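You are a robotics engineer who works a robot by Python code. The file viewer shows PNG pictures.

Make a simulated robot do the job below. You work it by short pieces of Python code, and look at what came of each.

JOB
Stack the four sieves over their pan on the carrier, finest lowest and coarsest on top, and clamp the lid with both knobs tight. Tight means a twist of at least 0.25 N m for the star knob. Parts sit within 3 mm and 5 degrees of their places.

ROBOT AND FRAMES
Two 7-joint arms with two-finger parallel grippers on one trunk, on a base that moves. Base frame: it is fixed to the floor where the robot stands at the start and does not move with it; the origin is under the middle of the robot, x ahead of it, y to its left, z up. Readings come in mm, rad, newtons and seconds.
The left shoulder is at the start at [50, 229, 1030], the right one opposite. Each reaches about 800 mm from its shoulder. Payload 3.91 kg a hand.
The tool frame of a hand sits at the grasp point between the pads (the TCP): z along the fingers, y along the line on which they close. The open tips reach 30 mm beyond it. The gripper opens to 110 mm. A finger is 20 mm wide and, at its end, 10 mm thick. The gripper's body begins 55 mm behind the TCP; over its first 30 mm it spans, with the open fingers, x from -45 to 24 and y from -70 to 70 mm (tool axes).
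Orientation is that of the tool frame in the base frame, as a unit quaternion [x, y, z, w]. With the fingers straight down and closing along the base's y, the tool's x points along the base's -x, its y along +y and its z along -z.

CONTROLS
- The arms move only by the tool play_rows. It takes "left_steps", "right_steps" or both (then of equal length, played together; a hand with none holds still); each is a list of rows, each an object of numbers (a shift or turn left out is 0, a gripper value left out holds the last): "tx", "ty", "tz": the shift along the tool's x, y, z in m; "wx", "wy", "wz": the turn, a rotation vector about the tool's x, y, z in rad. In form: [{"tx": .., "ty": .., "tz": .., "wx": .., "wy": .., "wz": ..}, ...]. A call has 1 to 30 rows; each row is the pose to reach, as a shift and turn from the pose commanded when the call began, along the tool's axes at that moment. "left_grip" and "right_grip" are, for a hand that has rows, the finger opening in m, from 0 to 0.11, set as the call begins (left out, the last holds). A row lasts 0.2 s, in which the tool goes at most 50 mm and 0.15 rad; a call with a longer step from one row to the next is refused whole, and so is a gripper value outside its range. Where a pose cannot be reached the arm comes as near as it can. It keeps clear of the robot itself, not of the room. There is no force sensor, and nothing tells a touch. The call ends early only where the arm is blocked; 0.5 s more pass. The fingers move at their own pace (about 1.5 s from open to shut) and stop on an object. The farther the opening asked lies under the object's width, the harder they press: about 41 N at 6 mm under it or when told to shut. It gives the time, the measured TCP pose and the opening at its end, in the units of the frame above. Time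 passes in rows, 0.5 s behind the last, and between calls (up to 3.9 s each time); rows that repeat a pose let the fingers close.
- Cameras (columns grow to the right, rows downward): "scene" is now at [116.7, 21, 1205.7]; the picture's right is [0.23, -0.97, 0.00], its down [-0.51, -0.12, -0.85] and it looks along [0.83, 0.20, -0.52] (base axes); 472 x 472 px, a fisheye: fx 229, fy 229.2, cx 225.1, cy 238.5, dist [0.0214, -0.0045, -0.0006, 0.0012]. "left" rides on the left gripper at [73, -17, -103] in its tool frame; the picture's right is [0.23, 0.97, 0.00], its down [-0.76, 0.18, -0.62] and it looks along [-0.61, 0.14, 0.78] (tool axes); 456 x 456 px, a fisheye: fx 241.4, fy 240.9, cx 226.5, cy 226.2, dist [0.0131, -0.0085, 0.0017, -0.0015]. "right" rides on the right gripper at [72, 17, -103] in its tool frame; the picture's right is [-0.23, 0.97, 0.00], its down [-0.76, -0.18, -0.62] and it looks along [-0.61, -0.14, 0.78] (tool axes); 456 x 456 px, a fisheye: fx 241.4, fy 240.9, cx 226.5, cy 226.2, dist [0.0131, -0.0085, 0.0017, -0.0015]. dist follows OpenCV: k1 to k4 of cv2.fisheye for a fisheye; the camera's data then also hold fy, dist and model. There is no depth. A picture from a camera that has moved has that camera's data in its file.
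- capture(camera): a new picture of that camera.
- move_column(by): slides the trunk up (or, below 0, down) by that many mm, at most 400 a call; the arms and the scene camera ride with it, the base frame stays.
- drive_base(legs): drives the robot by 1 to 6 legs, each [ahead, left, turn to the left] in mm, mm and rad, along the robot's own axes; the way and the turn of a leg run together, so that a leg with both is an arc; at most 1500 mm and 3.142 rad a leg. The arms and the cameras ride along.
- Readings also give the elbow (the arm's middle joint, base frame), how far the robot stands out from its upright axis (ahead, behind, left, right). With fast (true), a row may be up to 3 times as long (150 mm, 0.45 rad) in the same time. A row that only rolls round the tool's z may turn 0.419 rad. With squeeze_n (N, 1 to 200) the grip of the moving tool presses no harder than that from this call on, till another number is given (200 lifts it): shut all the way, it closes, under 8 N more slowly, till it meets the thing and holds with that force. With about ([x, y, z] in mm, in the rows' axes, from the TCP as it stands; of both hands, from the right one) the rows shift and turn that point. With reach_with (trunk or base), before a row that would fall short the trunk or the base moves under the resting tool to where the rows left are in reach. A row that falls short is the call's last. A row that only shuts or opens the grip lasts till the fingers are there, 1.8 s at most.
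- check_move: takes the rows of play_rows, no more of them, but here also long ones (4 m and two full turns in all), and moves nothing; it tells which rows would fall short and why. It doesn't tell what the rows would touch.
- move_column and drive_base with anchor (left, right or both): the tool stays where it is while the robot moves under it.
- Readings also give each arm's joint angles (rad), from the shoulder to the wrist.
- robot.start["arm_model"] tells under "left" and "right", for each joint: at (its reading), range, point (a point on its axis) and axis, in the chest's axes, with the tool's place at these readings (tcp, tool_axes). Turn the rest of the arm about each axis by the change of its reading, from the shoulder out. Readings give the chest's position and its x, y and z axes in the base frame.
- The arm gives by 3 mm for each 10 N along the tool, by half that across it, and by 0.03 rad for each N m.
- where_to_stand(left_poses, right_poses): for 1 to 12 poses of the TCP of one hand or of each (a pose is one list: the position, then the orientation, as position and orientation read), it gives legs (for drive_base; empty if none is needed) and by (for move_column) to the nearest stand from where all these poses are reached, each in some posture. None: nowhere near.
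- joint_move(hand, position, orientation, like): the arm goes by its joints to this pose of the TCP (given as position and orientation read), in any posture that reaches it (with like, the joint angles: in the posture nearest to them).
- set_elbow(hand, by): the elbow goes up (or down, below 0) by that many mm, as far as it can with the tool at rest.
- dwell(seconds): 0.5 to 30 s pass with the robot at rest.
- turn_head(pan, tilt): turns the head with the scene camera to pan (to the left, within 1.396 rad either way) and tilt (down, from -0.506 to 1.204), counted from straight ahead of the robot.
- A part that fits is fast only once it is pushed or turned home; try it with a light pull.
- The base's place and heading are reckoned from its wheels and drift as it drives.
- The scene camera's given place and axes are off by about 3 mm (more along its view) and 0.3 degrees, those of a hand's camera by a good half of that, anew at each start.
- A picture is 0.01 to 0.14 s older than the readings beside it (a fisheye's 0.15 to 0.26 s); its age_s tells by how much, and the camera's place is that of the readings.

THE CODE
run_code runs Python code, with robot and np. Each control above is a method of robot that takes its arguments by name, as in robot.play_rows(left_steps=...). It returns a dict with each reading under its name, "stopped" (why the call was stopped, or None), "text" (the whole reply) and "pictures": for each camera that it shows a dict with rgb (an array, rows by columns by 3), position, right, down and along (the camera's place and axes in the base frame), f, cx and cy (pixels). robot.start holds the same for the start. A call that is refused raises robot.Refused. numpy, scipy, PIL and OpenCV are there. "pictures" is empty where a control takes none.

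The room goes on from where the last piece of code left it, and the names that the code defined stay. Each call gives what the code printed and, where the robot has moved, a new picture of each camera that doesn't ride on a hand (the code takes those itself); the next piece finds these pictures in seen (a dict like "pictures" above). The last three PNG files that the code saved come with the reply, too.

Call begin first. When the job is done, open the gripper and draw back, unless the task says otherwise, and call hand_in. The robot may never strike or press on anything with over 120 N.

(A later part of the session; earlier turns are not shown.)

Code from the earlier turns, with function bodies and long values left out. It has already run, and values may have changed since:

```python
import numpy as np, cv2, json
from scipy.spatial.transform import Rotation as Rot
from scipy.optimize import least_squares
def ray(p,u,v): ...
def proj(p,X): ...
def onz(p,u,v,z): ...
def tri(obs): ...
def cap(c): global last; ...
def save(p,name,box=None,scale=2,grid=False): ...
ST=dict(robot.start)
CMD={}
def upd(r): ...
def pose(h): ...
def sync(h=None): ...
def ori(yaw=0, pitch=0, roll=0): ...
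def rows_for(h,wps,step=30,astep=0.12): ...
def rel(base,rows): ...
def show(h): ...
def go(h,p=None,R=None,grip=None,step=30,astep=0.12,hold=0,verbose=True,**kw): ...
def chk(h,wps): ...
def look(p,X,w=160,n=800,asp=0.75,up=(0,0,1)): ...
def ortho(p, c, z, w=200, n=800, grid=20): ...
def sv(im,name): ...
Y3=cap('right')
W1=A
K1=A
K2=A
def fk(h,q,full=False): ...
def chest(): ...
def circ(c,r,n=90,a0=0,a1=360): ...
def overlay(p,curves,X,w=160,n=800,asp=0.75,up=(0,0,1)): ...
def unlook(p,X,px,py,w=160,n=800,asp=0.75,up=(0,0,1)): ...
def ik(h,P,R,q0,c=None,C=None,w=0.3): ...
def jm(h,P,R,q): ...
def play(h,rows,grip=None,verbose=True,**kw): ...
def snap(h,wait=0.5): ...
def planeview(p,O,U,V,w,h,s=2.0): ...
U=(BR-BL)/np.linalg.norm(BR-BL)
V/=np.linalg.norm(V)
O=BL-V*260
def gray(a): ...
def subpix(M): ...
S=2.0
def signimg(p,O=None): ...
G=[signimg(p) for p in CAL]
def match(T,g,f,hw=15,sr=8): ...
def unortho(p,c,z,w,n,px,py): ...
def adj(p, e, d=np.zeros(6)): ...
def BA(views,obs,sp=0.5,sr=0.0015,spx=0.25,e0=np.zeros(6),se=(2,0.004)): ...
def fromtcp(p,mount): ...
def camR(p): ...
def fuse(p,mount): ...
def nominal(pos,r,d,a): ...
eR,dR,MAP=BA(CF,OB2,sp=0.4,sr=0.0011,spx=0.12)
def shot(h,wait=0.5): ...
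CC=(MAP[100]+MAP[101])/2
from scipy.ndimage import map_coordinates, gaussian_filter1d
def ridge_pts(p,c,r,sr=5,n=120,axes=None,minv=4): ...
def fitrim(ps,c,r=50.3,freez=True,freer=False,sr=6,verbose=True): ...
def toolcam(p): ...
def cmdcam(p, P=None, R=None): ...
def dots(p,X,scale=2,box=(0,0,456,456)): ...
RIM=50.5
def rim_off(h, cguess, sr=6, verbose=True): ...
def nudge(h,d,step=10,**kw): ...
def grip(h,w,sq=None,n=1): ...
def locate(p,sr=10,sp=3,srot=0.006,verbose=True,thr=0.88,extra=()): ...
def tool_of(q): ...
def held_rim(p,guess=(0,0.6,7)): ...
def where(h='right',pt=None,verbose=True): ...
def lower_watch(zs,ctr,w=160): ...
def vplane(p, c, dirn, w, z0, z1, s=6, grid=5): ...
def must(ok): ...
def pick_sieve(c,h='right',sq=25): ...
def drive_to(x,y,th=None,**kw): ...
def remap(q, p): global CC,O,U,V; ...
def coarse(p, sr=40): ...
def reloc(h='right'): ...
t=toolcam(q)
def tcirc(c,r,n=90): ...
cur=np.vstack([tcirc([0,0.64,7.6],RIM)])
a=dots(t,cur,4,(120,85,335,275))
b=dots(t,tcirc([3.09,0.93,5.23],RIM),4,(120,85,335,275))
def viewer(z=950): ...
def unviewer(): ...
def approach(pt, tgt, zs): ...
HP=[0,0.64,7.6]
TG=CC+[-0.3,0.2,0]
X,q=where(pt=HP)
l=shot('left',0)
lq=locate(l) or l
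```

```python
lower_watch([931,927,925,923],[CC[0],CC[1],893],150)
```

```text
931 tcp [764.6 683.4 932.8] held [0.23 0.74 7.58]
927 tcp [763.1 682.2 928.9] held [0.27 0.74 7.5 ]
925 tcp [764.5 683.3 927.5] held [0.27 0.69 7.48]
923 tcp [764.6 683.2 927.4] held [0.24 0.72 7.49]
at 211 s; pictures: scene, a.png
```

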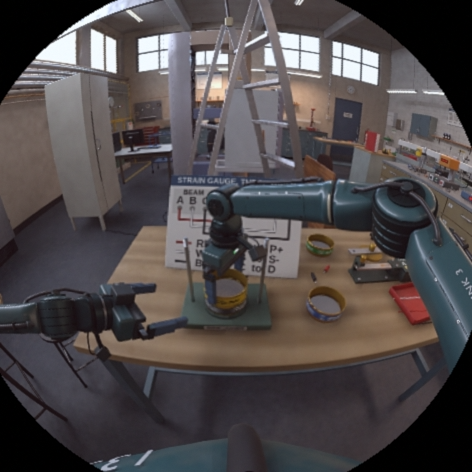

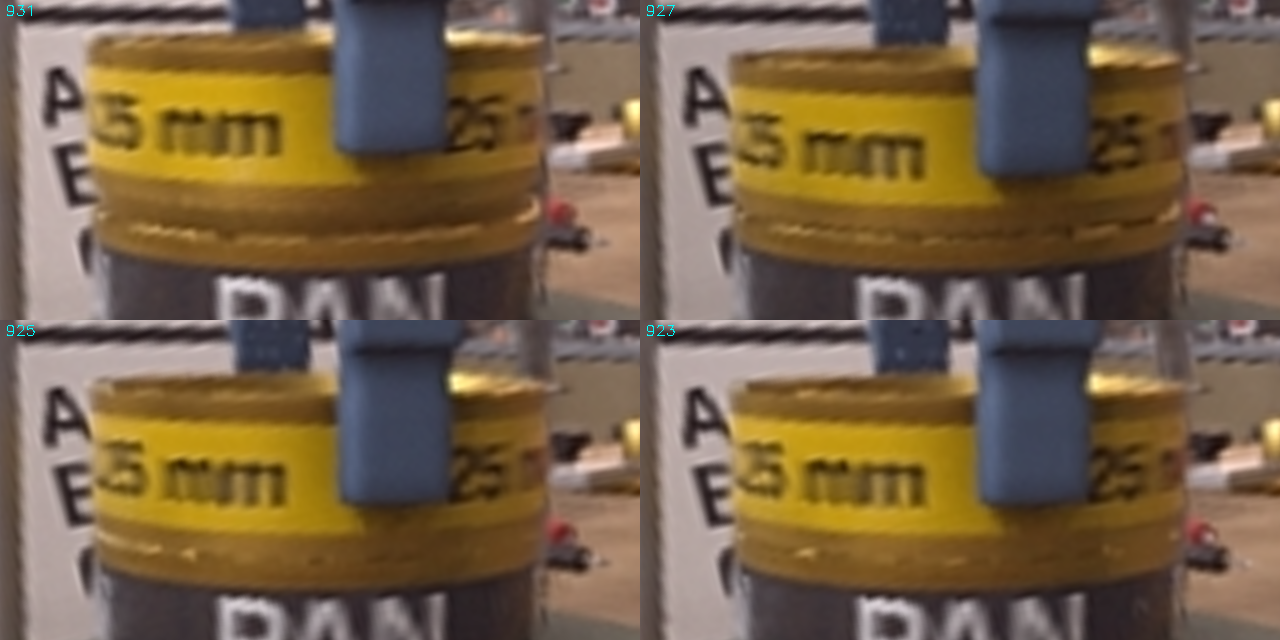

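```python
def release_measure(zrel,zrim):
    must(go('right',[*CMD['right'][0][:2],zrel],step=3,verbose=False))
    grip('right',110,None,4)
    must(nudge('right',[0,0,30],step=6)); must(nudge('right',[0,0,50],step=15))
    p=shot('right'); q=locate(p) or p; c=fitrim([q],[CC[0],CC[1],zrim],RIM,sr=3); print('off centre',(c-CC)[:2].round(2),'z',c[2].round(1))
    l=shot('left',0); a=dict(lq); a['rgb']=l['rgb']
    sv(np.hstack([overlay(q,[circ(c,RIM)],c,160,700,1),look(a,[CC[0],CC[1],(zrim+845)/2],max(170,zrim-845+60),700,1)]),'a.png')
    must(go('right',[*CMD['right'][0][:2],max(1100,CMD['right'][0][2])],step=20,verbose=False))
    return c
c1=release_measure(925,918)
```

```text
opening 109.6 t 212.9
locate n 13 rms 0.07 d [ 0.48 -1.3  -0.47] [0.8 1.6 1. ]
rim [763.16 682.38 919.47] 50.5 n [106] med 0.1
off centre [-1.59  0.07] z 919.5
at 217 s; pictures: scene, a.png
```

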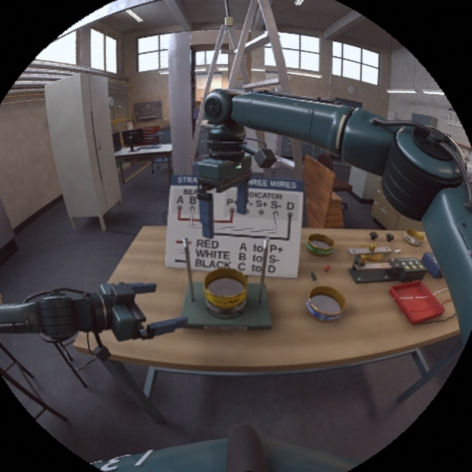

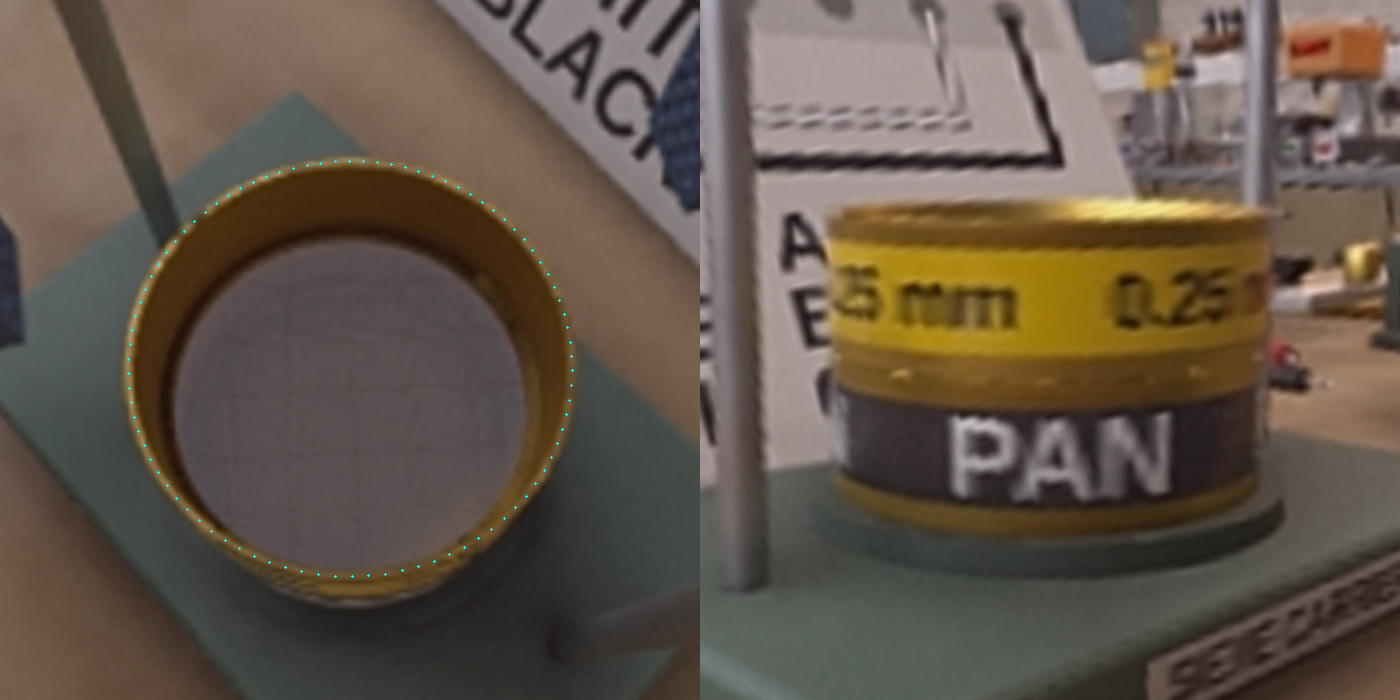

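```python
def carry(yaw=0,z=1120):
    X,Y,T=ST['robot x, y, heading']; Rz=Rot.from_rotvec([0,0,T])
    P=np.array([X,Y,0])+Rz.apply([400,-240,z])
    must(go('right',[*CMD['right'][0][:2],max(z,CMD['right'][0][2])],verbose=False))
    must(go('right',P,ori(np.degrees(T)+yaw,0)))
unviewer(); carry(20)
drive_to(262,330,np.radians(60))
upd(robot.turn_head(pan=-0.9,tilt=0.6))
chk('right',[([900,330,1100],ori(60,0)),([1030,345,1000],ori(60,0)),([1030,345,868],ori(60,0))])
```

```text
left pos [ 618.4  921.5 1132.1] err [-1.4 -0.8  2.1] roterr [ 0.    -0.002  0.   ] open 110.1 q [2.278, 0.993, -1.735, 1.859, 2.07, -1.871, 0.913] elb [430.6, 1137.0, 1225.7] chest [237.6, 657.8, 1107.0] t 220.6
right pos [ 642.4  416.1 1119. ] err [ 0.5 -0.9 -1. ] roterr [ 0.    -0.002 -0.004] open 109.6 q [2.463, 0.857, -2.059, 1.806, 2.15, -1.669, 0.483] elb [429.9, 205.5, 1268.8] chest [237.6, 657.8, 1106.8] t 224.6
base [257.8, 326.0, 1.029] took 5.9 []
right hand would fall short: row 3 (row 3: joint 1, 6 at its end (1 is at the shoulder); short by 57.0 mm and 0.052 rad; another posture of the arm reaches the last pose; with reach_with the robot looks for a place from which the rows are in reach)
at 232 s; pictures: scene
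```

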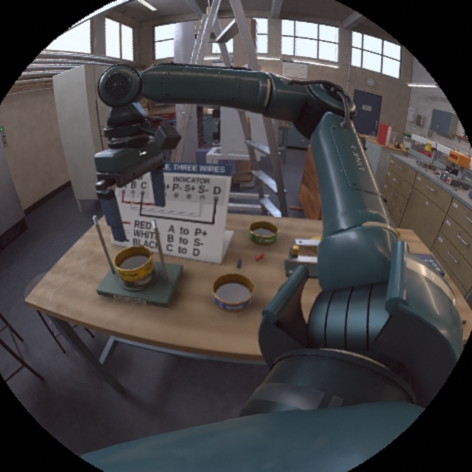

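```python
show('right')
for wps in ([([720,400,1110],ori(60)),([800,330,1020],ori(60)),([1030,345,980],ori(60)),([1030,345,868],ori(60))],
            [([720,400,1110],ori(60)),([760,330,980],ori(60)),([1030,345,960],ori(60)),([1030,345,868],ori(60))]):
    chk('right',wps)
for P in ([800,330,1020],[1030,345,980],[1030,345,868]): print(ik('right',P,ori(60),ST['right_joint angles']))
```

```text
right pos [ 674.5  552.4 1119.2] err [-0.1 -0.4  1. ] roterr [-0.002 -0.001  0.003] open 109.6 q [2.463, 0.857, -2.059, 1.806, 2.15, -1.669, 0.483] elb [744.6, 261.0, 1269.0] chest [259.4, 329.8, 1105.8] t 232.2
right hand would fall short: row 3, 4, 5 (row 3: joint 1, 6 at its end (1 is at the shoulder); short by 105.0 mm and 0.0 rad; another posture of the arm reaches the last pose; with reach_with the robot looks for a place from which the rows are in reach)
right hand would fall short: row 3, 4, 5 (row 3: joint 1, 6 at its end (1 is at the shoulder); short by 30.0 mm and 0.0 rad; another posture of the arm reaches the last pose; with reach_with the robot looks for a place from which the rows are in reach)
(array([ 1.905,  1.765, -1.491,  2.079,  1.72 , -1.957,  0.323]), 0.0, array([ 725.,   63., 1094.]))
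(array([ 2.253,  1.273, -2.344,  0.96 ,  1.788, -1.586, -0.404]), 0.0, array([ 778.,  181., 1161.]))
(array([ 1.968,  1.28 , -2.368,  0.973,  1.907, -1.299, -0.417]), 0.0, array([ 784.,  189., 1132.]))
at 232 s; pictures: scene
```

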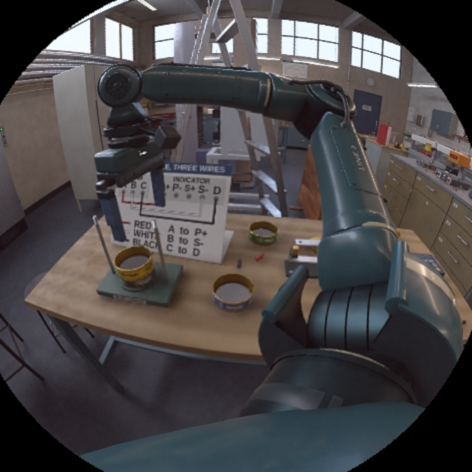

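```python
for wps in ([([830,500,1110],ori(60)),([930,380,1060],ori(60)),([1000,345,990],ori(60)),([1030,345,980],ori(60)),([1030,345,868],ori(60))],
            [([830,480,1100],ori(60)),([900,400,1020],ori(60)),([1030,345,960],ori(60)),([1030,345,868],ori(60))]):
    r=robot.check_move(right_steps=rel(CMD['right'],rows_for('right',wps,30))); print(r['text'])
```

```text
every row is in reach
every row is in reach
at 232 s; pictures: scene
```

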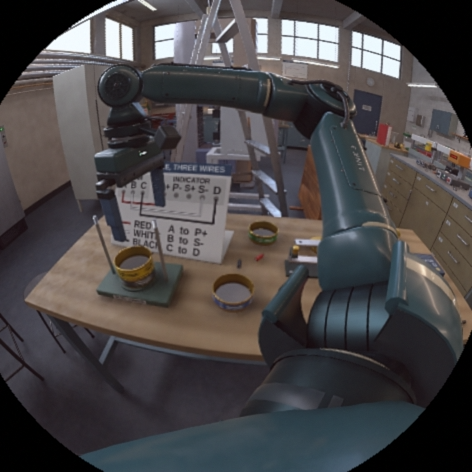

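```python
must(play('right',rows_for('right',[([830,500,1110],ori(60)),([930,370,1060],ori(60)),([1010,335,985],ori(60))],30)))
off,p=rim_off('right',[1030,345,861],sr=18); cG=CMD['right'][0]+off; print(cG)
save(p,'a.png'); sv(overlay(cmdcam(p),[circ(cG,RIM)],cG,300,800,1),'b.png')
```

```text
right pos [1010.   333.2  985. ] err [ 0.  -1.8  0. ] roterr [-0.002 -0.001 -0.   ] open 109.6 q [2.3, 1.386, -2.238, 1.112, 1.66, -1.674, -0.332] elb [769.0, 153.5, 1144.8] chest [259.0, 329.9, 1104.6] t 236.4
rim - tcp [  39.51   -1.54 -147.87] tool axes [-18.42 -34.98 147.87] tcp err [ 0.  -1.8  0. ]
[1049.50618751  333.46082291  837.12870535]
at 237 s; pictures: scene, a.png, b.png
```

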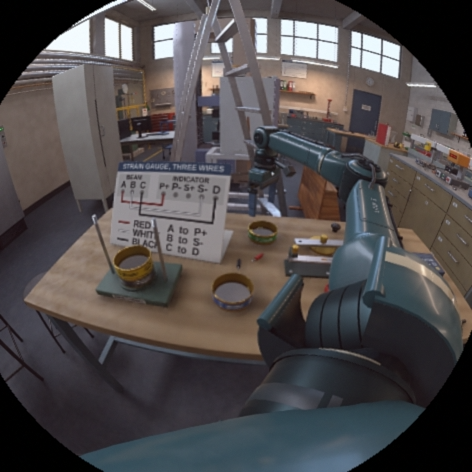

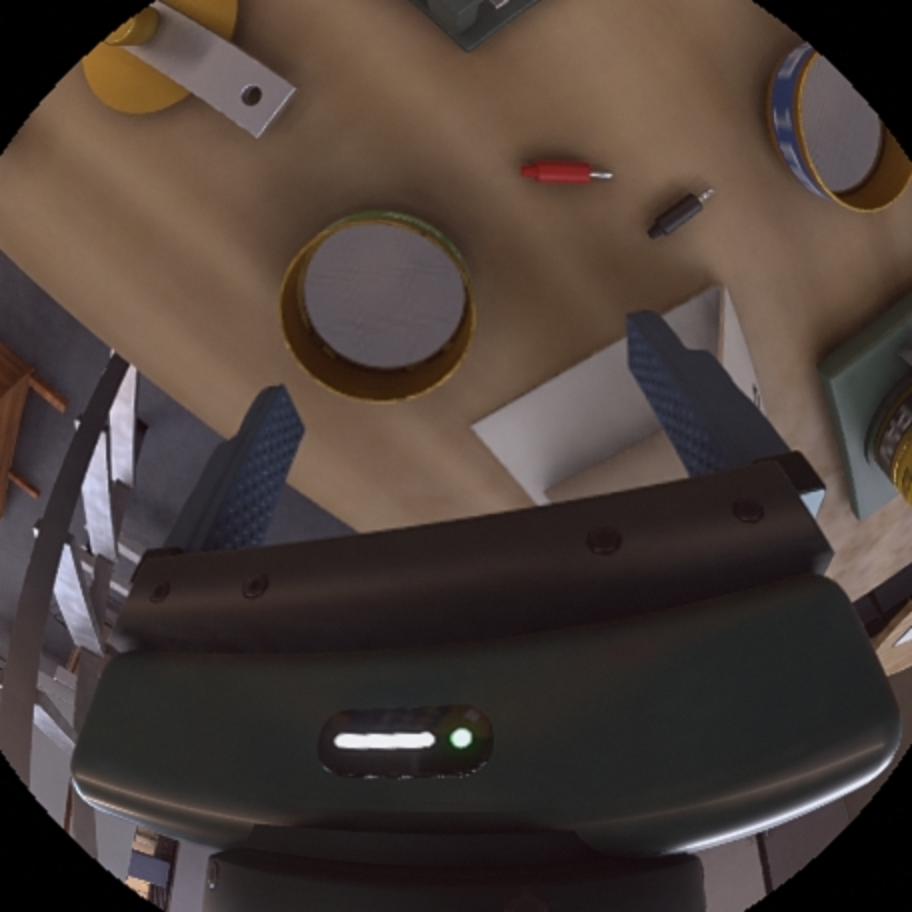

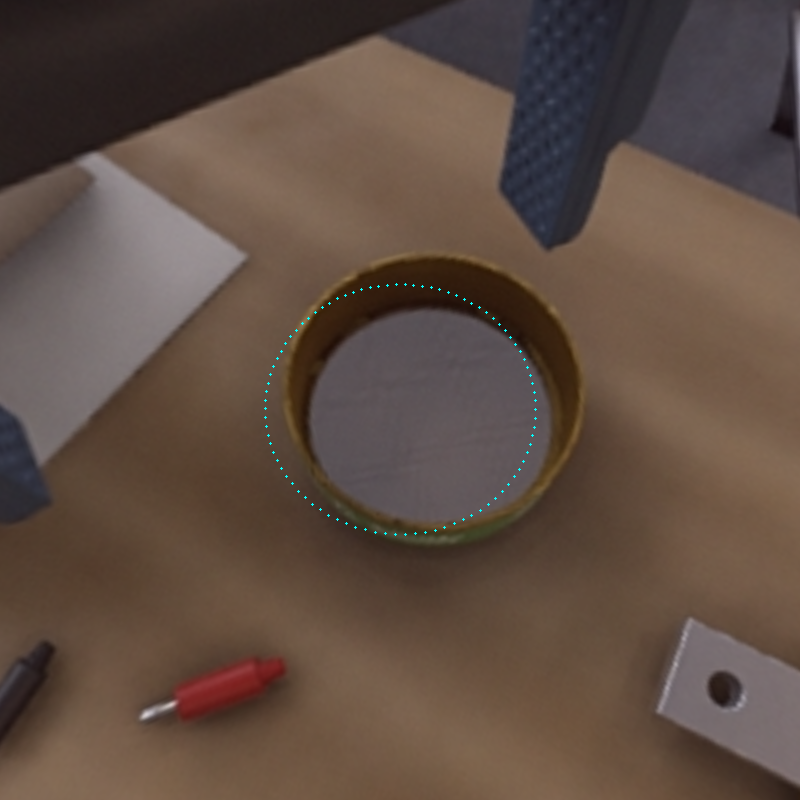

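```python
q=cmdcam(p); g=onz(q,189,152.5,862); cG=fitrim([q],g,RIM,sr=4); print(g,cG)
print('sign edge',onz(q,236,214,821),onz(q,363,143,821))
r=robot.check_move(right_steps=rel(CMD['right'],rows_for('right',[([cG[0],cG[1],960],ori(60)),([cG[0],cG[1],866],ori(60))],30))); print(r['text'])
assert 'every row' in r['text'] and abs(cG[2]-862)<5
must(go('right',[cG[0],cG[1],960]))
p=pick_sieve(cG); save(p,'a.png'); HP=held_rim(p); print(HP)
```

```text
rim [1048.33  321.6   864.88] 50.5 n [51] med 0.64
[1045.9124936   318.96416454  862.        ] [1048.33045991  321.60423106  864.87646635]
sign edge [1081.08436597  430.95755168  821.        ] [887.64272003 456.17805068 821.        ]
every row is in reach
right pos [1046.1  320.5  960.5] err [-2.2 -1.1  0.5] roterr [-0.003 -0.002 -0.   ] open 109.6 q [2.126, 1.288, -2.239, 0.85, 1.772, -1.573, -0.51] elb [778.5, 181.6, 1148.8] chest [259.0, 329.7, 1104.6] t 237.8
rim - tcp [  4.24  -0.55 -39.14] tool axes [-1.64 -3.95 39.14] tcp err [ 0.2 -0.6  1.6]
rim - tcp [  0.15   1.01 -39.22] tool axes [-0.96  0.37 39.22] tcp err [-0.8 -1.6  2. ]
rim - tcp [ -1.38  -0.1  -39.25] tool axes [ 0.77  1.14 39.25] tcp err [-1.  -0.7  1.7]
rim - tcp [ -1.34   0.07 -39.19] tool axes [ 0.61  1.19 39.19] tcp err [-0.1 -0.4  1.6]
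rim - tcp [-0.12  0.42 -7.79] tool axes [-0.3   0.32  7.79] tcp err [ 1.1 -0.4  1.7]
opening 103.7 t 246.4
rim - tcp [ 0.95  2.19 -9.19] tool axes [-2.37  0.28  9.19] tcp err [ 0.2 -0.8  0.7]
[-2.3512146   0.27426064  9.13252413]
at 248 s; pictures: scene, a.png
```

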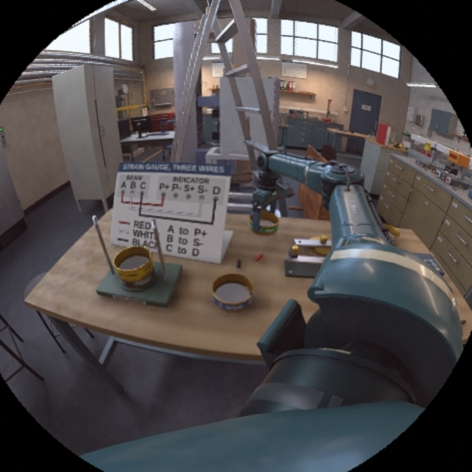

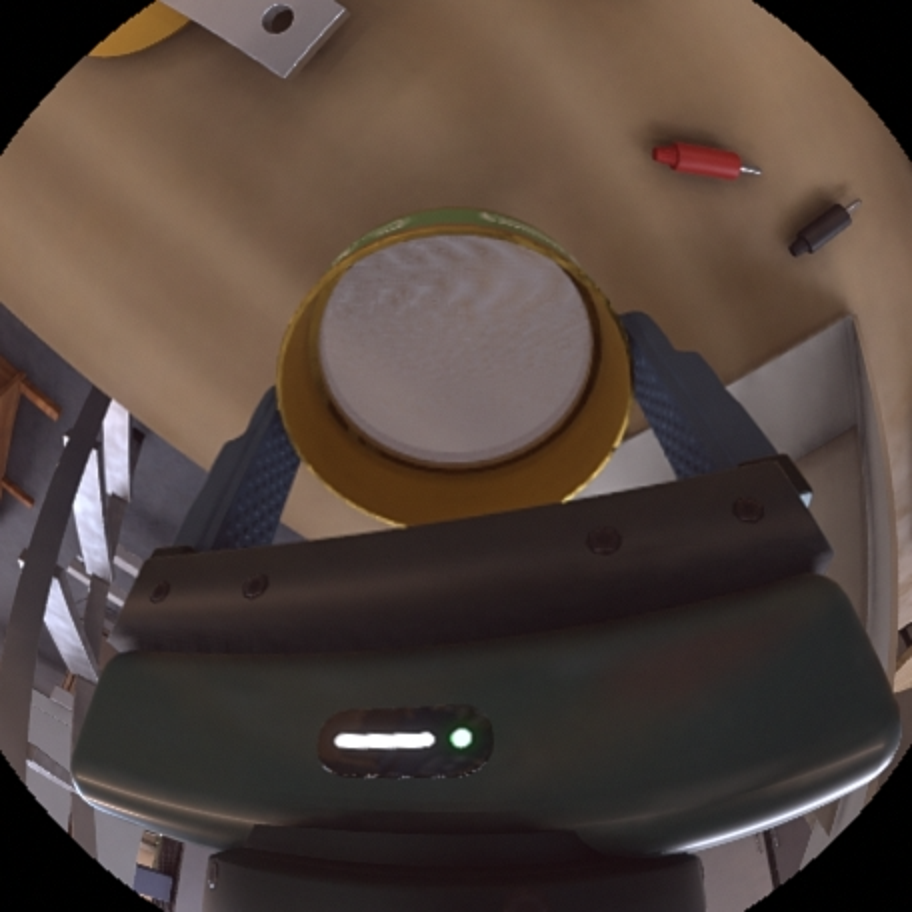

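```python
TY=t
def grayedge(tc):
    f=tc['rgb'].astype(np.float32); s=(f[...,0]-f[...,2])/(f[...,0]+f[...,2]+1); b=f[...,2]
    out=[]; c0=np.array([227.,174.])
    for a in np.radians(np.arange(0,360,4)):
        rr=np.arange(45,80,0.2); uv=c0+rr[:,None]*[np.cos(a),np.sin(a)]
        I=map_coordinates(b,[uv[:,1],uv[:,0]],order=3); gI=np.gradient(gaussian_filter1d(I,3)); j=np.argmin(gI); out.append(uv[j])
    return np.array(out)
def meshres(tc,E,c,r1,r2,d):
    D=np.array([ray(tc,*u) for u in E]); o=tc['position']
    def rad(z): X=o+D*((z-o[2])/D[:,2])[:,None]; return np.hypot(X[:,0]-c[0],X[:,1]-c[1])
    return np.maximum(rad(c[2])-r1,rad(c[2]+d)-r2)
EY=grayedge(TY)
s=least_squares(lambda x: meshres(TY,EY,[0.1,0.68,7.6],*x),[49,46,32],loss='cauchy',f_scale=0.3); MP=s.x; print(MP,np.median(np.abs(s.fun)))
def held_mesh(p):
    tc=toolcam(p); E=grayedge(tc); s=least_squares(lambda c: meshres(tc,E,c,*MP),[0,0.6,7.6],loss='cauchy',f_scale=0.3)
    print('mesh fit',s.x.round(2),np.median(np.abs(s.fun)).round(2)); return s.x
HP=held_mesh(p)
sv(dots(toolcam(p),circ(HP,RIM),4,(120,85,335,275)),'a.png')
```

```text
[49.95238272 46.53515499 33.83143808] 0.23981690761677044
mesh fit [-0.82  0.73  8.03] 0.11
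at 248 s; pictures: a.png
```

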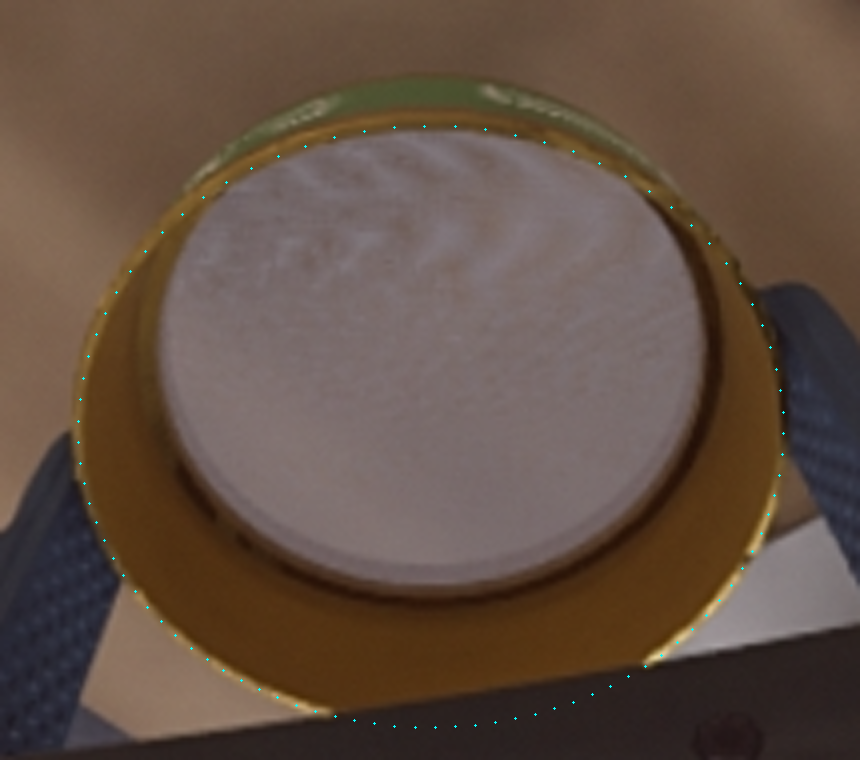

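```python
must(play('right',rows_for('right',[([*CMD['right'][0][:2],985],ori(60)),([1010,320,990],ori(60)),([930,350,1060],ori(60)),([830,480,1120],ori(60)),([690,540,1120],ori(80))],30)))
def turn_to(th):
    t0=ST['t']; r=upd(robot.drive_base(legs=[[0.,0.,float(th-ST['robot x, y, heading'][2])]])); sync(); print('base',ST['robot x, y, heading'],round(ST['t']-t0,1))
def to_station():
    turn_to(0.0); drive_to(246,640,0.0); upd(robot.turn_head(pan=0.05,tilt=0.55))
    must(go('right',[CC[0]-15,CC[1]-20,1120],ori(60,0)))
    return reloc()
p=to_station(); X,q=where(pt=HP); held_mesh(q); save(q,'a.png')
```

```text
right pos [ 691.2  539.  1119.7] err [ 1.2 -1.  -0.3] roterr [-0.004  0.005  0.001] open 103.7 q [2.283, 0.953, -1.813, 1.806, 2.054, -1.812, 0.496] elb [765.5, 261.2, 1229.2] chest [258.9, 330.8, 1106.0] t 253.1
base [259.0, 329.6, 0.018] 3.1
base [243.4, 645.5, 0.004] took 3.7 []
right pos [ 748.4  660.7 1121.4] err [-1.4 -1.6  1.4] roterr [ 0.005 -0.001  0.003] open 103.7 q [2.053, 0.04, -1.676, 1.016, 2.023, -1.751, -0.051] elb [573.3, 424.4, 1249.0] chest [247.3, 647.0, 1106.2] t 264.7
coarse (np.float32(0.6796808), np.int64(-4), np.int64(2))
locate n 10 rms 0.05 d [-0.64 -1.3  -0.67] [-1.1 -3.5  1.5]
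remap shift [ 4.1 -0.6  0. ] yaw -0.0015 CC [ 768.8  681.7 1035.1]
locate n 10 rms 0.05 d [ 0.07  0.39 -0.41] [-1.1 -1.8 -0.7]
held [-0.82  0.73  8.03] in map [ 748.3   662.45 1112.44] minus centre [-20.55 -19.25] tilt [-0.002  -0.0063 -0.0027]
mesh fit [-0.85  0.72  8.01] 0.11
at 266 s; pictures: scene, a.png
```

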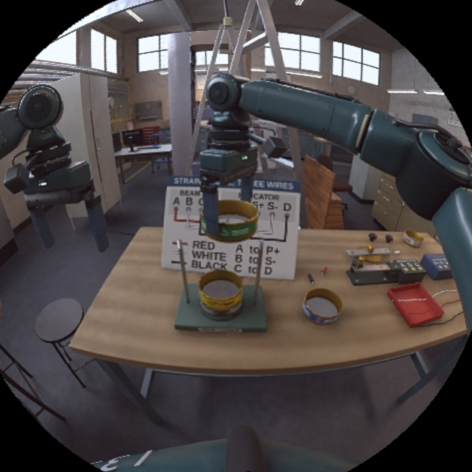

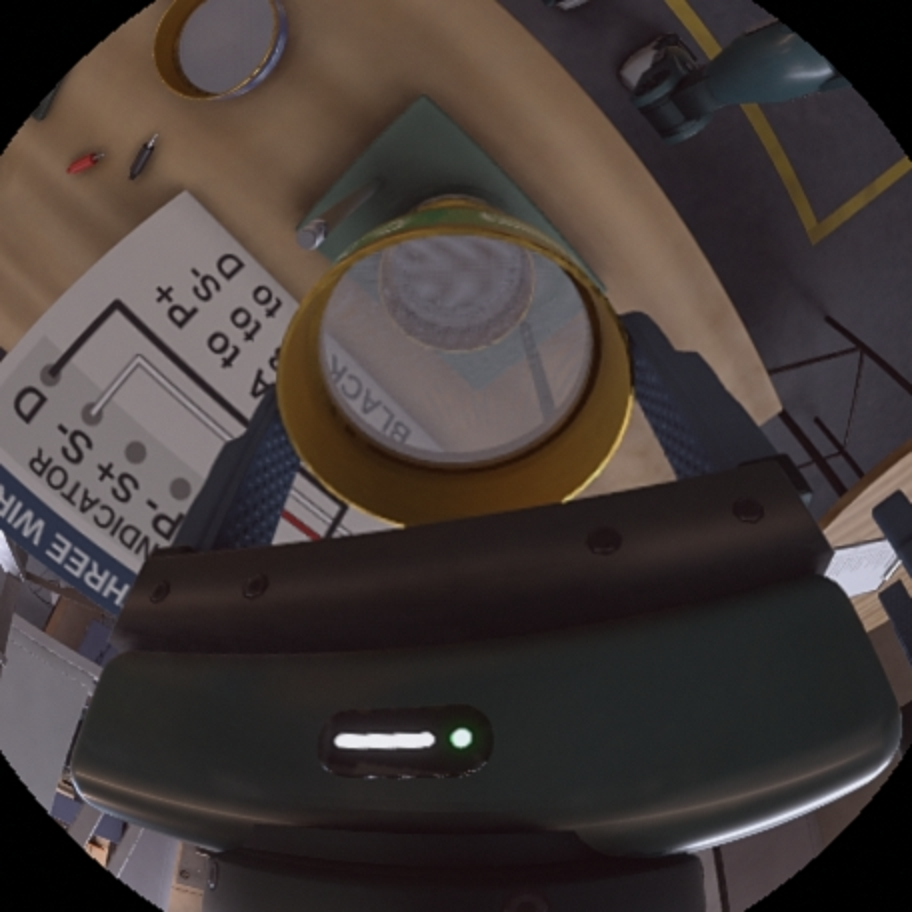

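```python
viewer(975)
TG=CC+[-0.2,0.1,0]
X,q=approach(HP,TG,[1040,971])
l=shot('left',0); lq=locate(l) or l
sv(look(lq,[CC[0],CC[1],920],170,1000,0.6),'b.png')
```

```text
left pos [653.6 813.6 975.8] err [-0.2 -0.1  0.8] roterr [ 0.003 -0.001  0.004] open 110.1 q [1.559, 1.422, -1.778, 2.433, 0.785, -0.367, 0.681] elb [359.7, 1179.6, 1096.9] chest [247.2, 646.8, 1106.2] t 268.8
locate n 8 rms 0.1 d [ 0.7  -0.67 -0.5 ] [-2.   2.8 -0.9]
held [-0.82  0.73  8.03] in map [768.29 682.41 962.59] minus centre [-0.56  0.71] tilt [-0.0029 -0.0013 -0.0033]
locate n 8 rms 0.1 d [ 0.79 -0.6  -0.38] [-2.   2.8 -0.8]
held [-0.82  0.73  8.03] in map [768.43 682.38 962.82] minus centre [-0.42  0.68] tilt [-0.0029 -0.0013 -0.0042]
locate n 7 rms 0.07 d [ 1.53 -0.1  -0.32] [-2.   1.5 -1.1]
held [-0.82  0.73  8.03] in map [768.52 681.24 963.16] minus centre [-0.32 -0.46] tilt [-0.0028 -0.0016 -0.0036]
locate n 15 rms 0.17 d [ 0.81 -1.56  0.75] [-4.4 -0.   6. ]
at 277 s; pictures: scene, b.png
```

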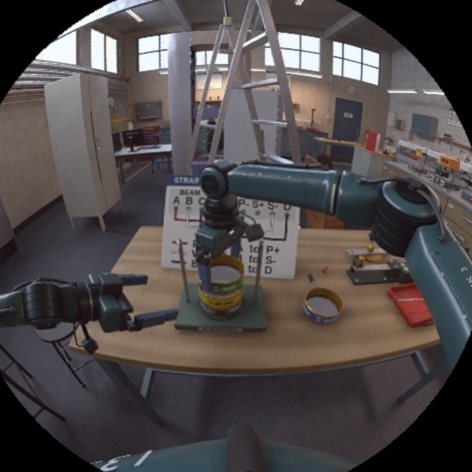

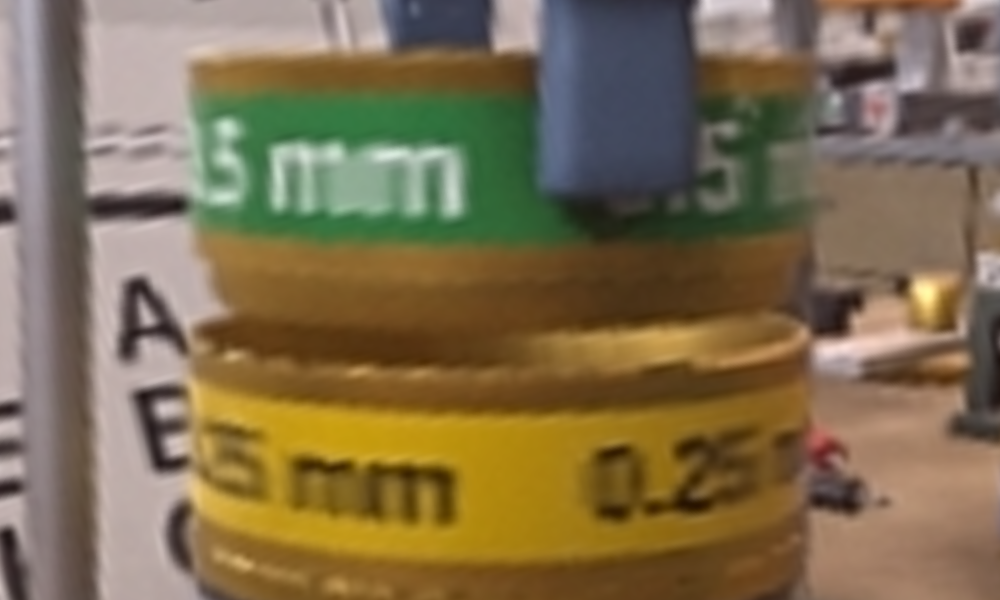

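```python
lower_watch([963,960,958.3,957],[CC[0],CC[1],925],150)
```

```text
963 tcp [767.7 679.9 962.8] held [-0.59  0.8   8.02]
960 tcp [767.5 680.1 959.3] held [-0.57  0.79  7.98]
958.3 tcp [769.1 682.7 958.8] held [-0.6   0.81  7.99]
957 tcp [769.1 682.6 958.7] held [-0.56  0.82  7.96]
at 281 s; pictures: scene, a.png
```

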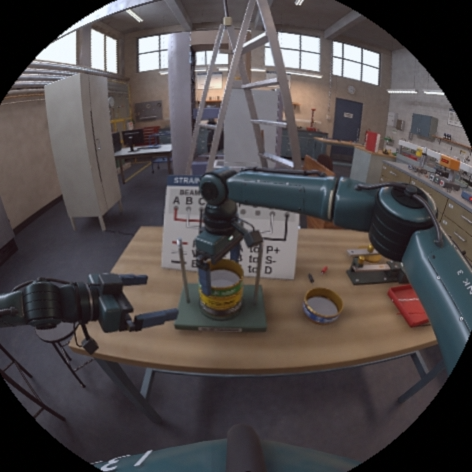

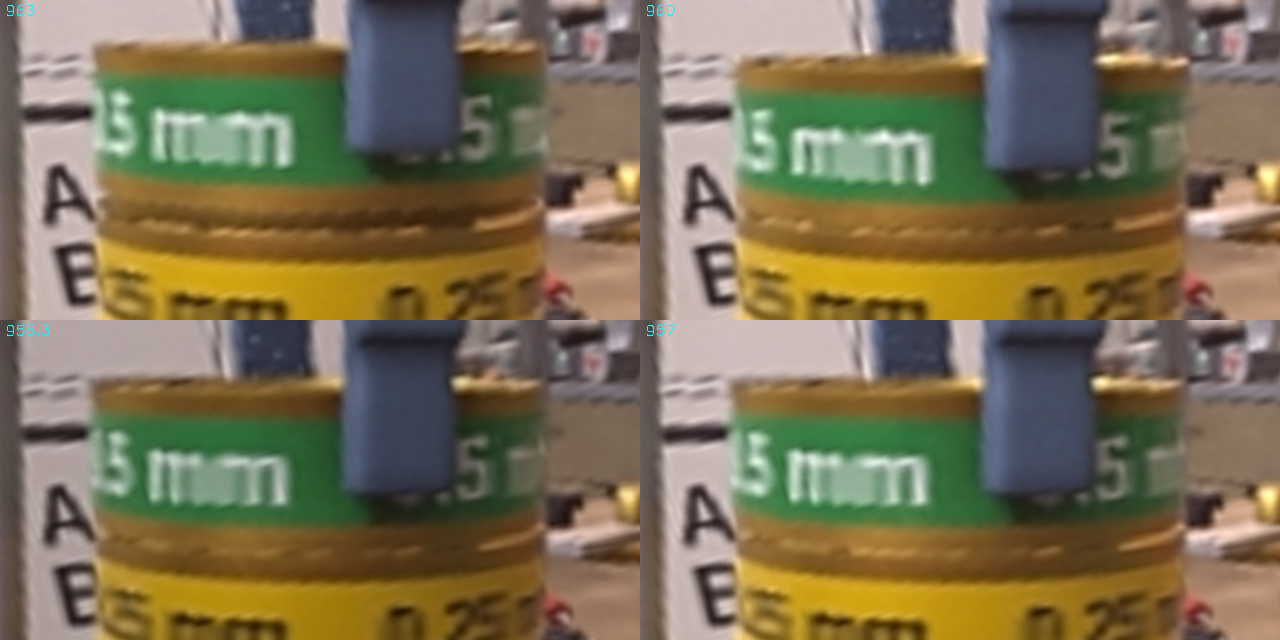

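```python
c2=release_measure(958.5,951)
must(go('right',[745,430,1100],ori(55,0),verbose=False))
must(go('right',[750,412,980],ori(55,0)))
p=shot('right'); save(p,'b.png',grid=20)
```

```text
opening 109.9 t 282.6
locate n 21 rms 0.15 d [ 0.03 -1.7  -0.79] [ 0.7 -1.3  1.3]
rim [768.06 681.32 951.58] 50.5 n [83] med 0.1
off centre [-0.79 -0.38] z 951.6
right pos [749.4 409.9 980.6] err [-0.6 -2.1  0.6] roterr [ 0.002 -0.004 -0.   ] open 109.9 q [1.908, 0.777, -1.848, 1.587, 1.808, -1.529, -0.188] elb [522.1, 214.1, 1177.1] chest [246.3, 645.9, 1105.0] t 290.6
at 291 s; pictures: scene, a.png, b.png
```

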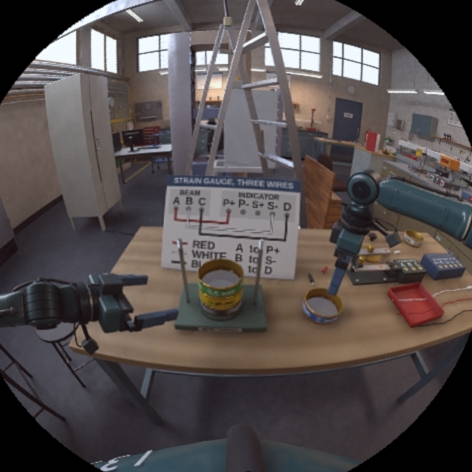

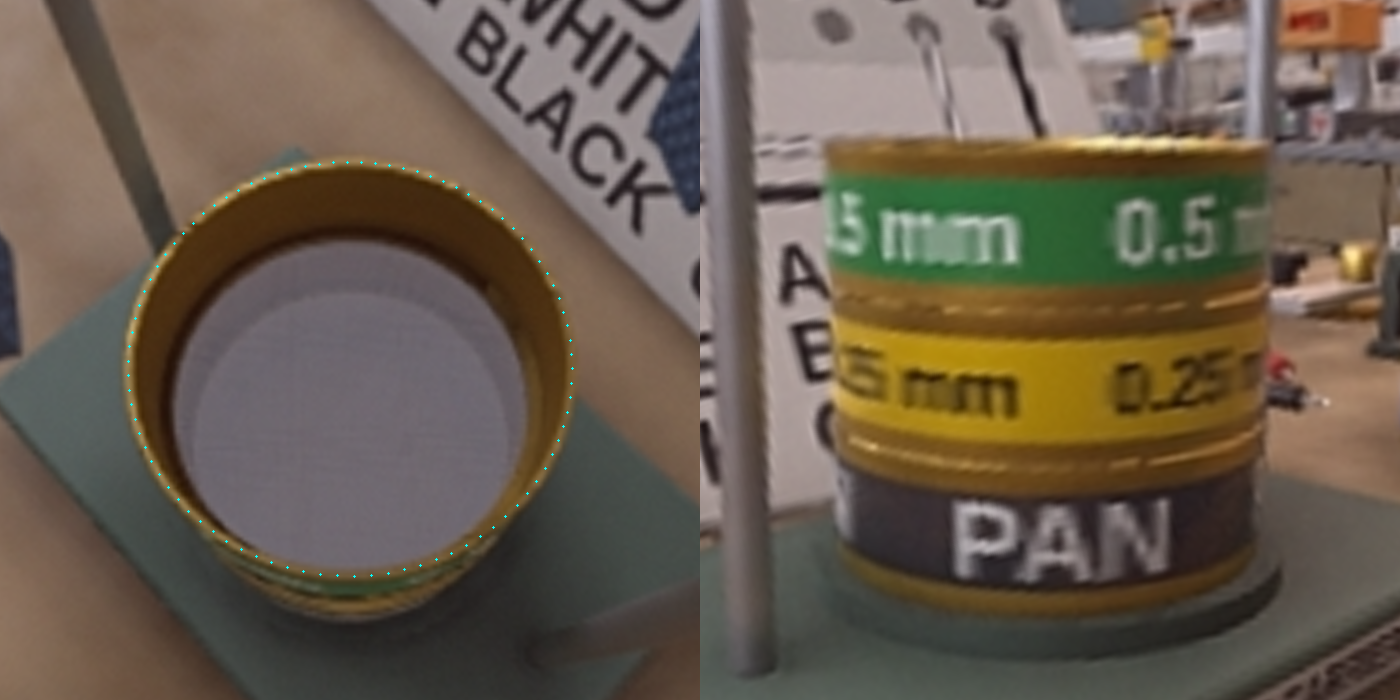

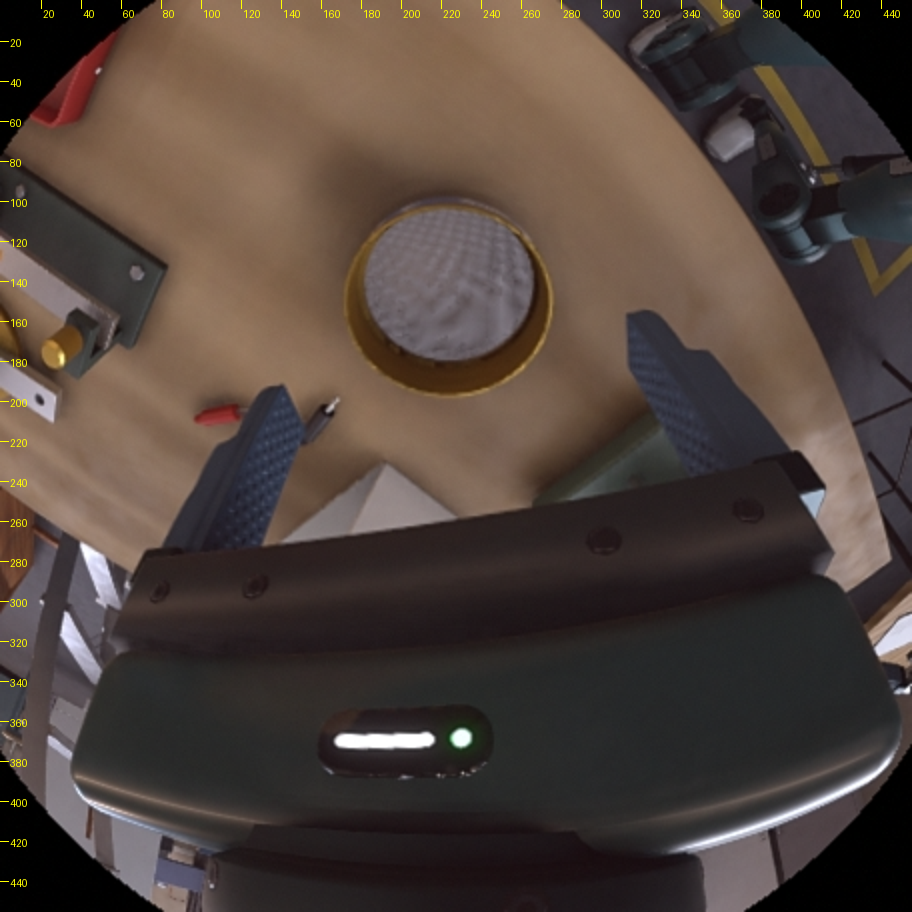

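```python
q=cmdcam(p); g=onz(q,223.5,149,862); cB=fitrim([q],g,RIM,sr=4)
assert abs(cB[2]-862)<5
p=pick_sieve(cB); HP=held_mesh(p); assert np.linalg.norm(HP-[0,0.7,7.6])<2
must(go('right',[*CMD['right'][0][:2],1120],verbose=False))
must(go('right',[CC[0],CC[1],1120],ori(60,0)))
must(go('left',CMD['left'][0]+[0,5,25],verbose=False))
X,q=approach(HP,TG,[1060,1003])
l=shot('left',0); lq=locate(l) or l
sv(look(lq,[CC[0],CC[1],952],170,1000,0.6),'b.png')
```

```text
rim [761.17 418.43 862.89] 50.5 n [93] med 0.1
rim - tcp [  0.89  -0.36 -38.63] tool axes [-0.22 -0.94 38.63] tcp err [-2.3 -1.8  1. ]
rim - tcp [ -1.07  -0.3  -38.86] tool axes [ 0.87  0.71 38.86] tcp err [-0.8 -1.5  0.8]
rim - tcp [ -0.19   1.   -38.67] tool axes [-0.71  0.72 38.67] tcp err [-1.2 -1.3  1.1]
rim - tcp [ -0.1    0.98 -38.73] tool axes [-0.74  0.64 38.73] tcp err [-1.5 -1.8  1.1]
rim - tcp [-1.07  0.3  -7.57] tool axes [0.37 1.04 7.57] tcp err [-1.5 -2.4  1.1]
opening 103.5 t 300.3
rim - tcp [ 0.4   1.33 -9.14] tool axes [-1.32  0.44  9.14] tcp err [-0.5 -0.5  0.7]
mesh fit [-0.01  0.81  8.04] 0.17
right pos [ 767.2  679.3 1120.2] err [-1.6 -2.4  0.2] roterr [ 0.  0. -0.] open 103.5 q [2.044, -0.079, -1.716, 0.808, 2.039, -1.765, -0.145] elb [573.7, 464.0, 1240.8] chest [245.9, 646.3, 1104.6] t 306.6
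locate n 10 rms 0.05 d [ 1.16 -0.95 -0.17] [-0.4  0.7  0.5]
held [-0.01  0.81  8.04] in map [769.09 680.75 994.95] minus centre [ 0.24 -0.95] tilt [-0.0011 -0.0004  0.0001]
locate n 11 rms 0.06 d [ 1.3  -0.31 -0.72] [0.4 0.5 1. ]
held [-0.01  0.81  8.04] in map [768.02 681.84 994.66] minus centre [-0.83  0.13] tilt [-0.0009 -0.0004  0.0006]
locate n 11 rms 0.06 d [ 1.29 -0.33 -0.73] [0.5 0.6 0.9]
held [-0.01  0.81  8.04] in map [768.05 681.77 994.65] minus centre [-0.79  0.07] tilt [-0.0008 -0.0004  0.0005]
locate n 14 rms 0.19 d [ 0.21 -1.94  0.43] [-4.5 -0.   7.2]
at 314 s; pictures: scene, b.png
```

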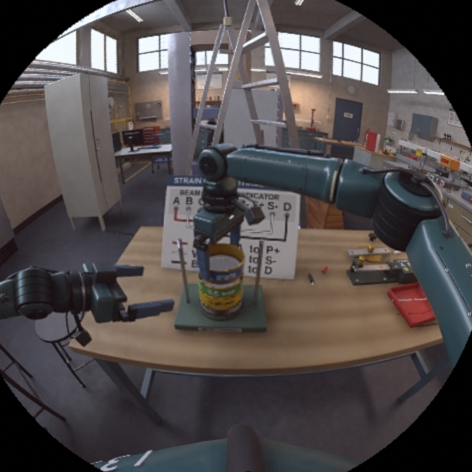

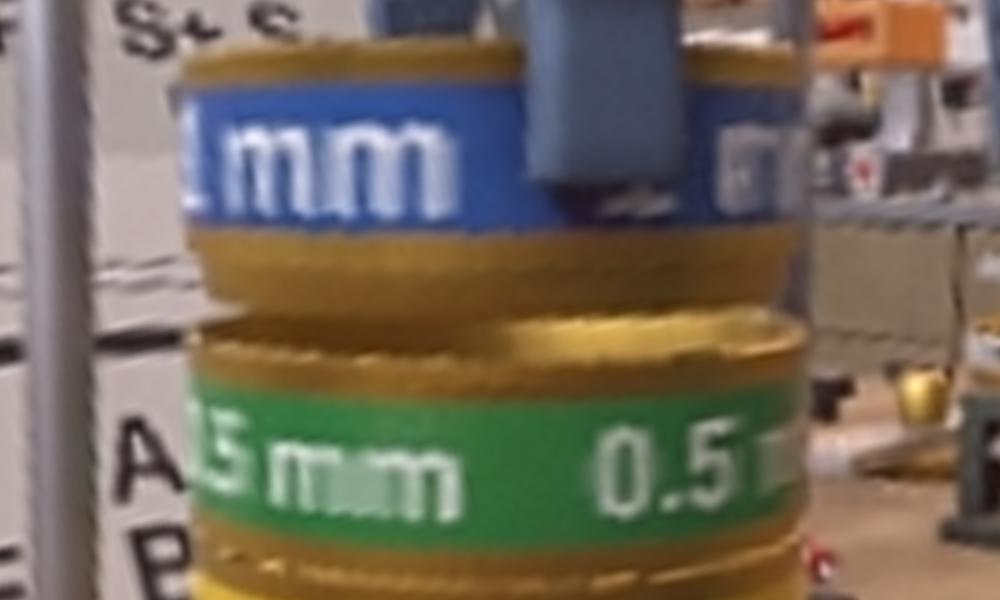

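```python
lower_watch([995,992,990.5,989],[CC[0],CC[1],957],150)
```

```text
995 tcp [769.7 681.3 995.8] held [-1.03  0.54  8.67]
992 tcp [770.4 681.3 992.5] held [0.02 0.79 8.03]
990.5 tcp [768.8 682.6 991.4] held [-0.79  0.66  8.51]
989 tcp [769.5 681.8 991.2] held [-1.06  0.6   8.66]
at 318 s; pictures: scene, a.png
```

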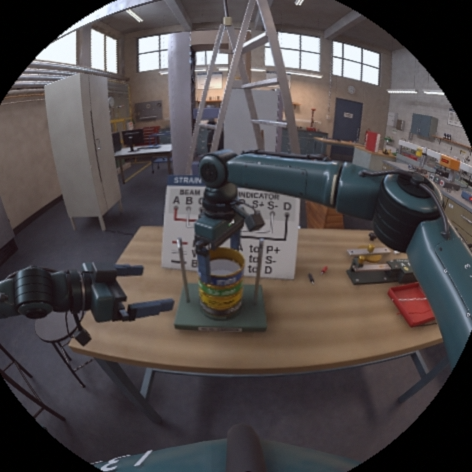

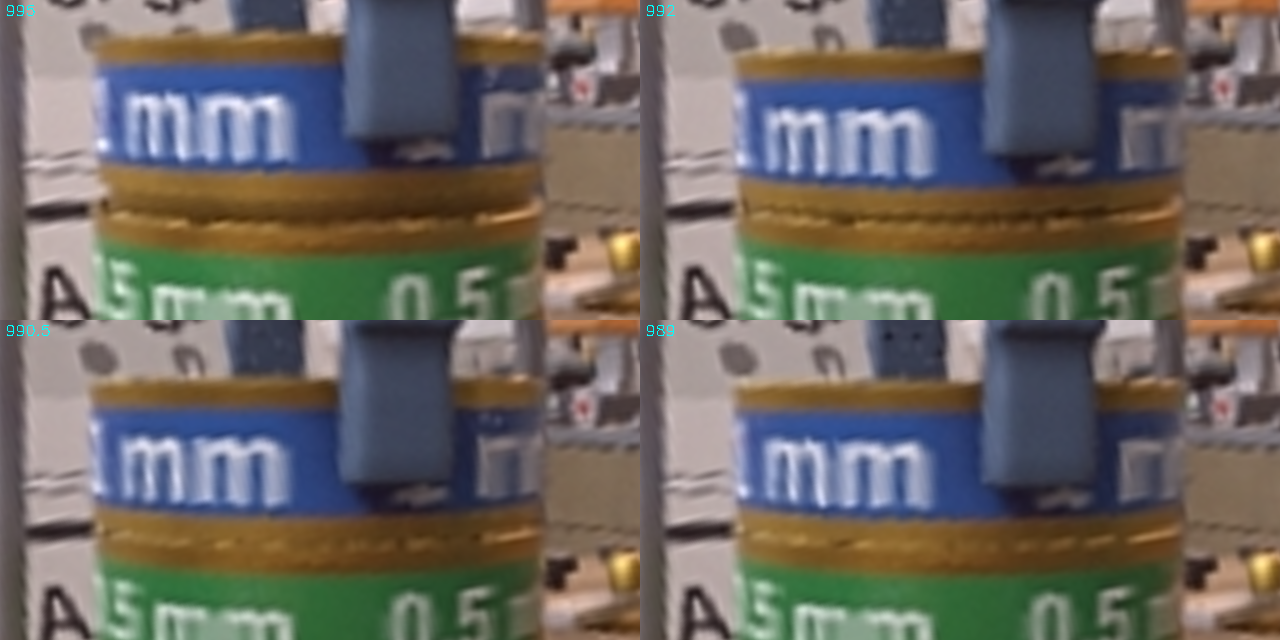

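```python
c3=release_measure(990.3,983)
W1c=adj(W1,eR);K1c=adj(K1,eR);K2c=adj(K2,eR)
cW=fitrim([W1c],onz(W1c,210.5,146,862),RIM,sr=4)
print('k right',tri([(W1c,320.5,118),(K1c,*unlook(K1,[1110,0,840],553,250,200))]))
print('k left',tri([(W1c,372.5,116),(K1c,*unlook(K1,[1110,0,840],218,235,200)),(K2c,*unlook(K2,[1000,130,840],790,90,260,1000))]))
print('hole R',tri([(W1c,401.5,73),(K1c,*unlook(K1,[1110,0,840],187,563,200)),(K2c,*unlook(K2,[1000,130,840],829,330,260,1000))]))
print('hole L',onz(K2c,*unlook(K2,[1000,130,840],208,318,260,1000),838))
print('edge',[onz(adj(Y3,eR),u,v,820).round() for u,v in[(16.5,128),(100,68),(200,29),(330,14)]])
```

```text
opening 109.9 t 319.6
locate n 25 rms 0.03 d [ 0.53 -1.36  0.06] [ 0.8 -1.4  3.7]
rim [768.6  680.15 983.71] 50.5 n [93] med 0.08
off centre [-0.25 -1.55] z 983.7
rim [1115.69 -193.64  858.65] 50.5 n [44] med 0.42
k right (array([1126.82365407,  -40.37061228,  842.76392086]), [array([-0. ,  1.6]), array([ 0. , -1.7])])
k left (array([1135.16351552,   47.58953313,  844.18978796]), [array([0. , 2.7]), array([ 0. , -0.7]), array([-0., -2.])])
hole R (array([1024.99399688,   42.87188818,  842.46854818]), [array([-0.2,  0. ]), array([0.9, 1.1]), array([-0.6, -1. ])])
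hole L [1014.99521177  213.27030169  838.        ]
edge [array([ 614., -423.,  820.]), array([ 603., -250.,  820.]), array([ 601., -125.,  820.]), array([602.,  20., 820.])]
at 323 s; pictures: scene, a.png
```

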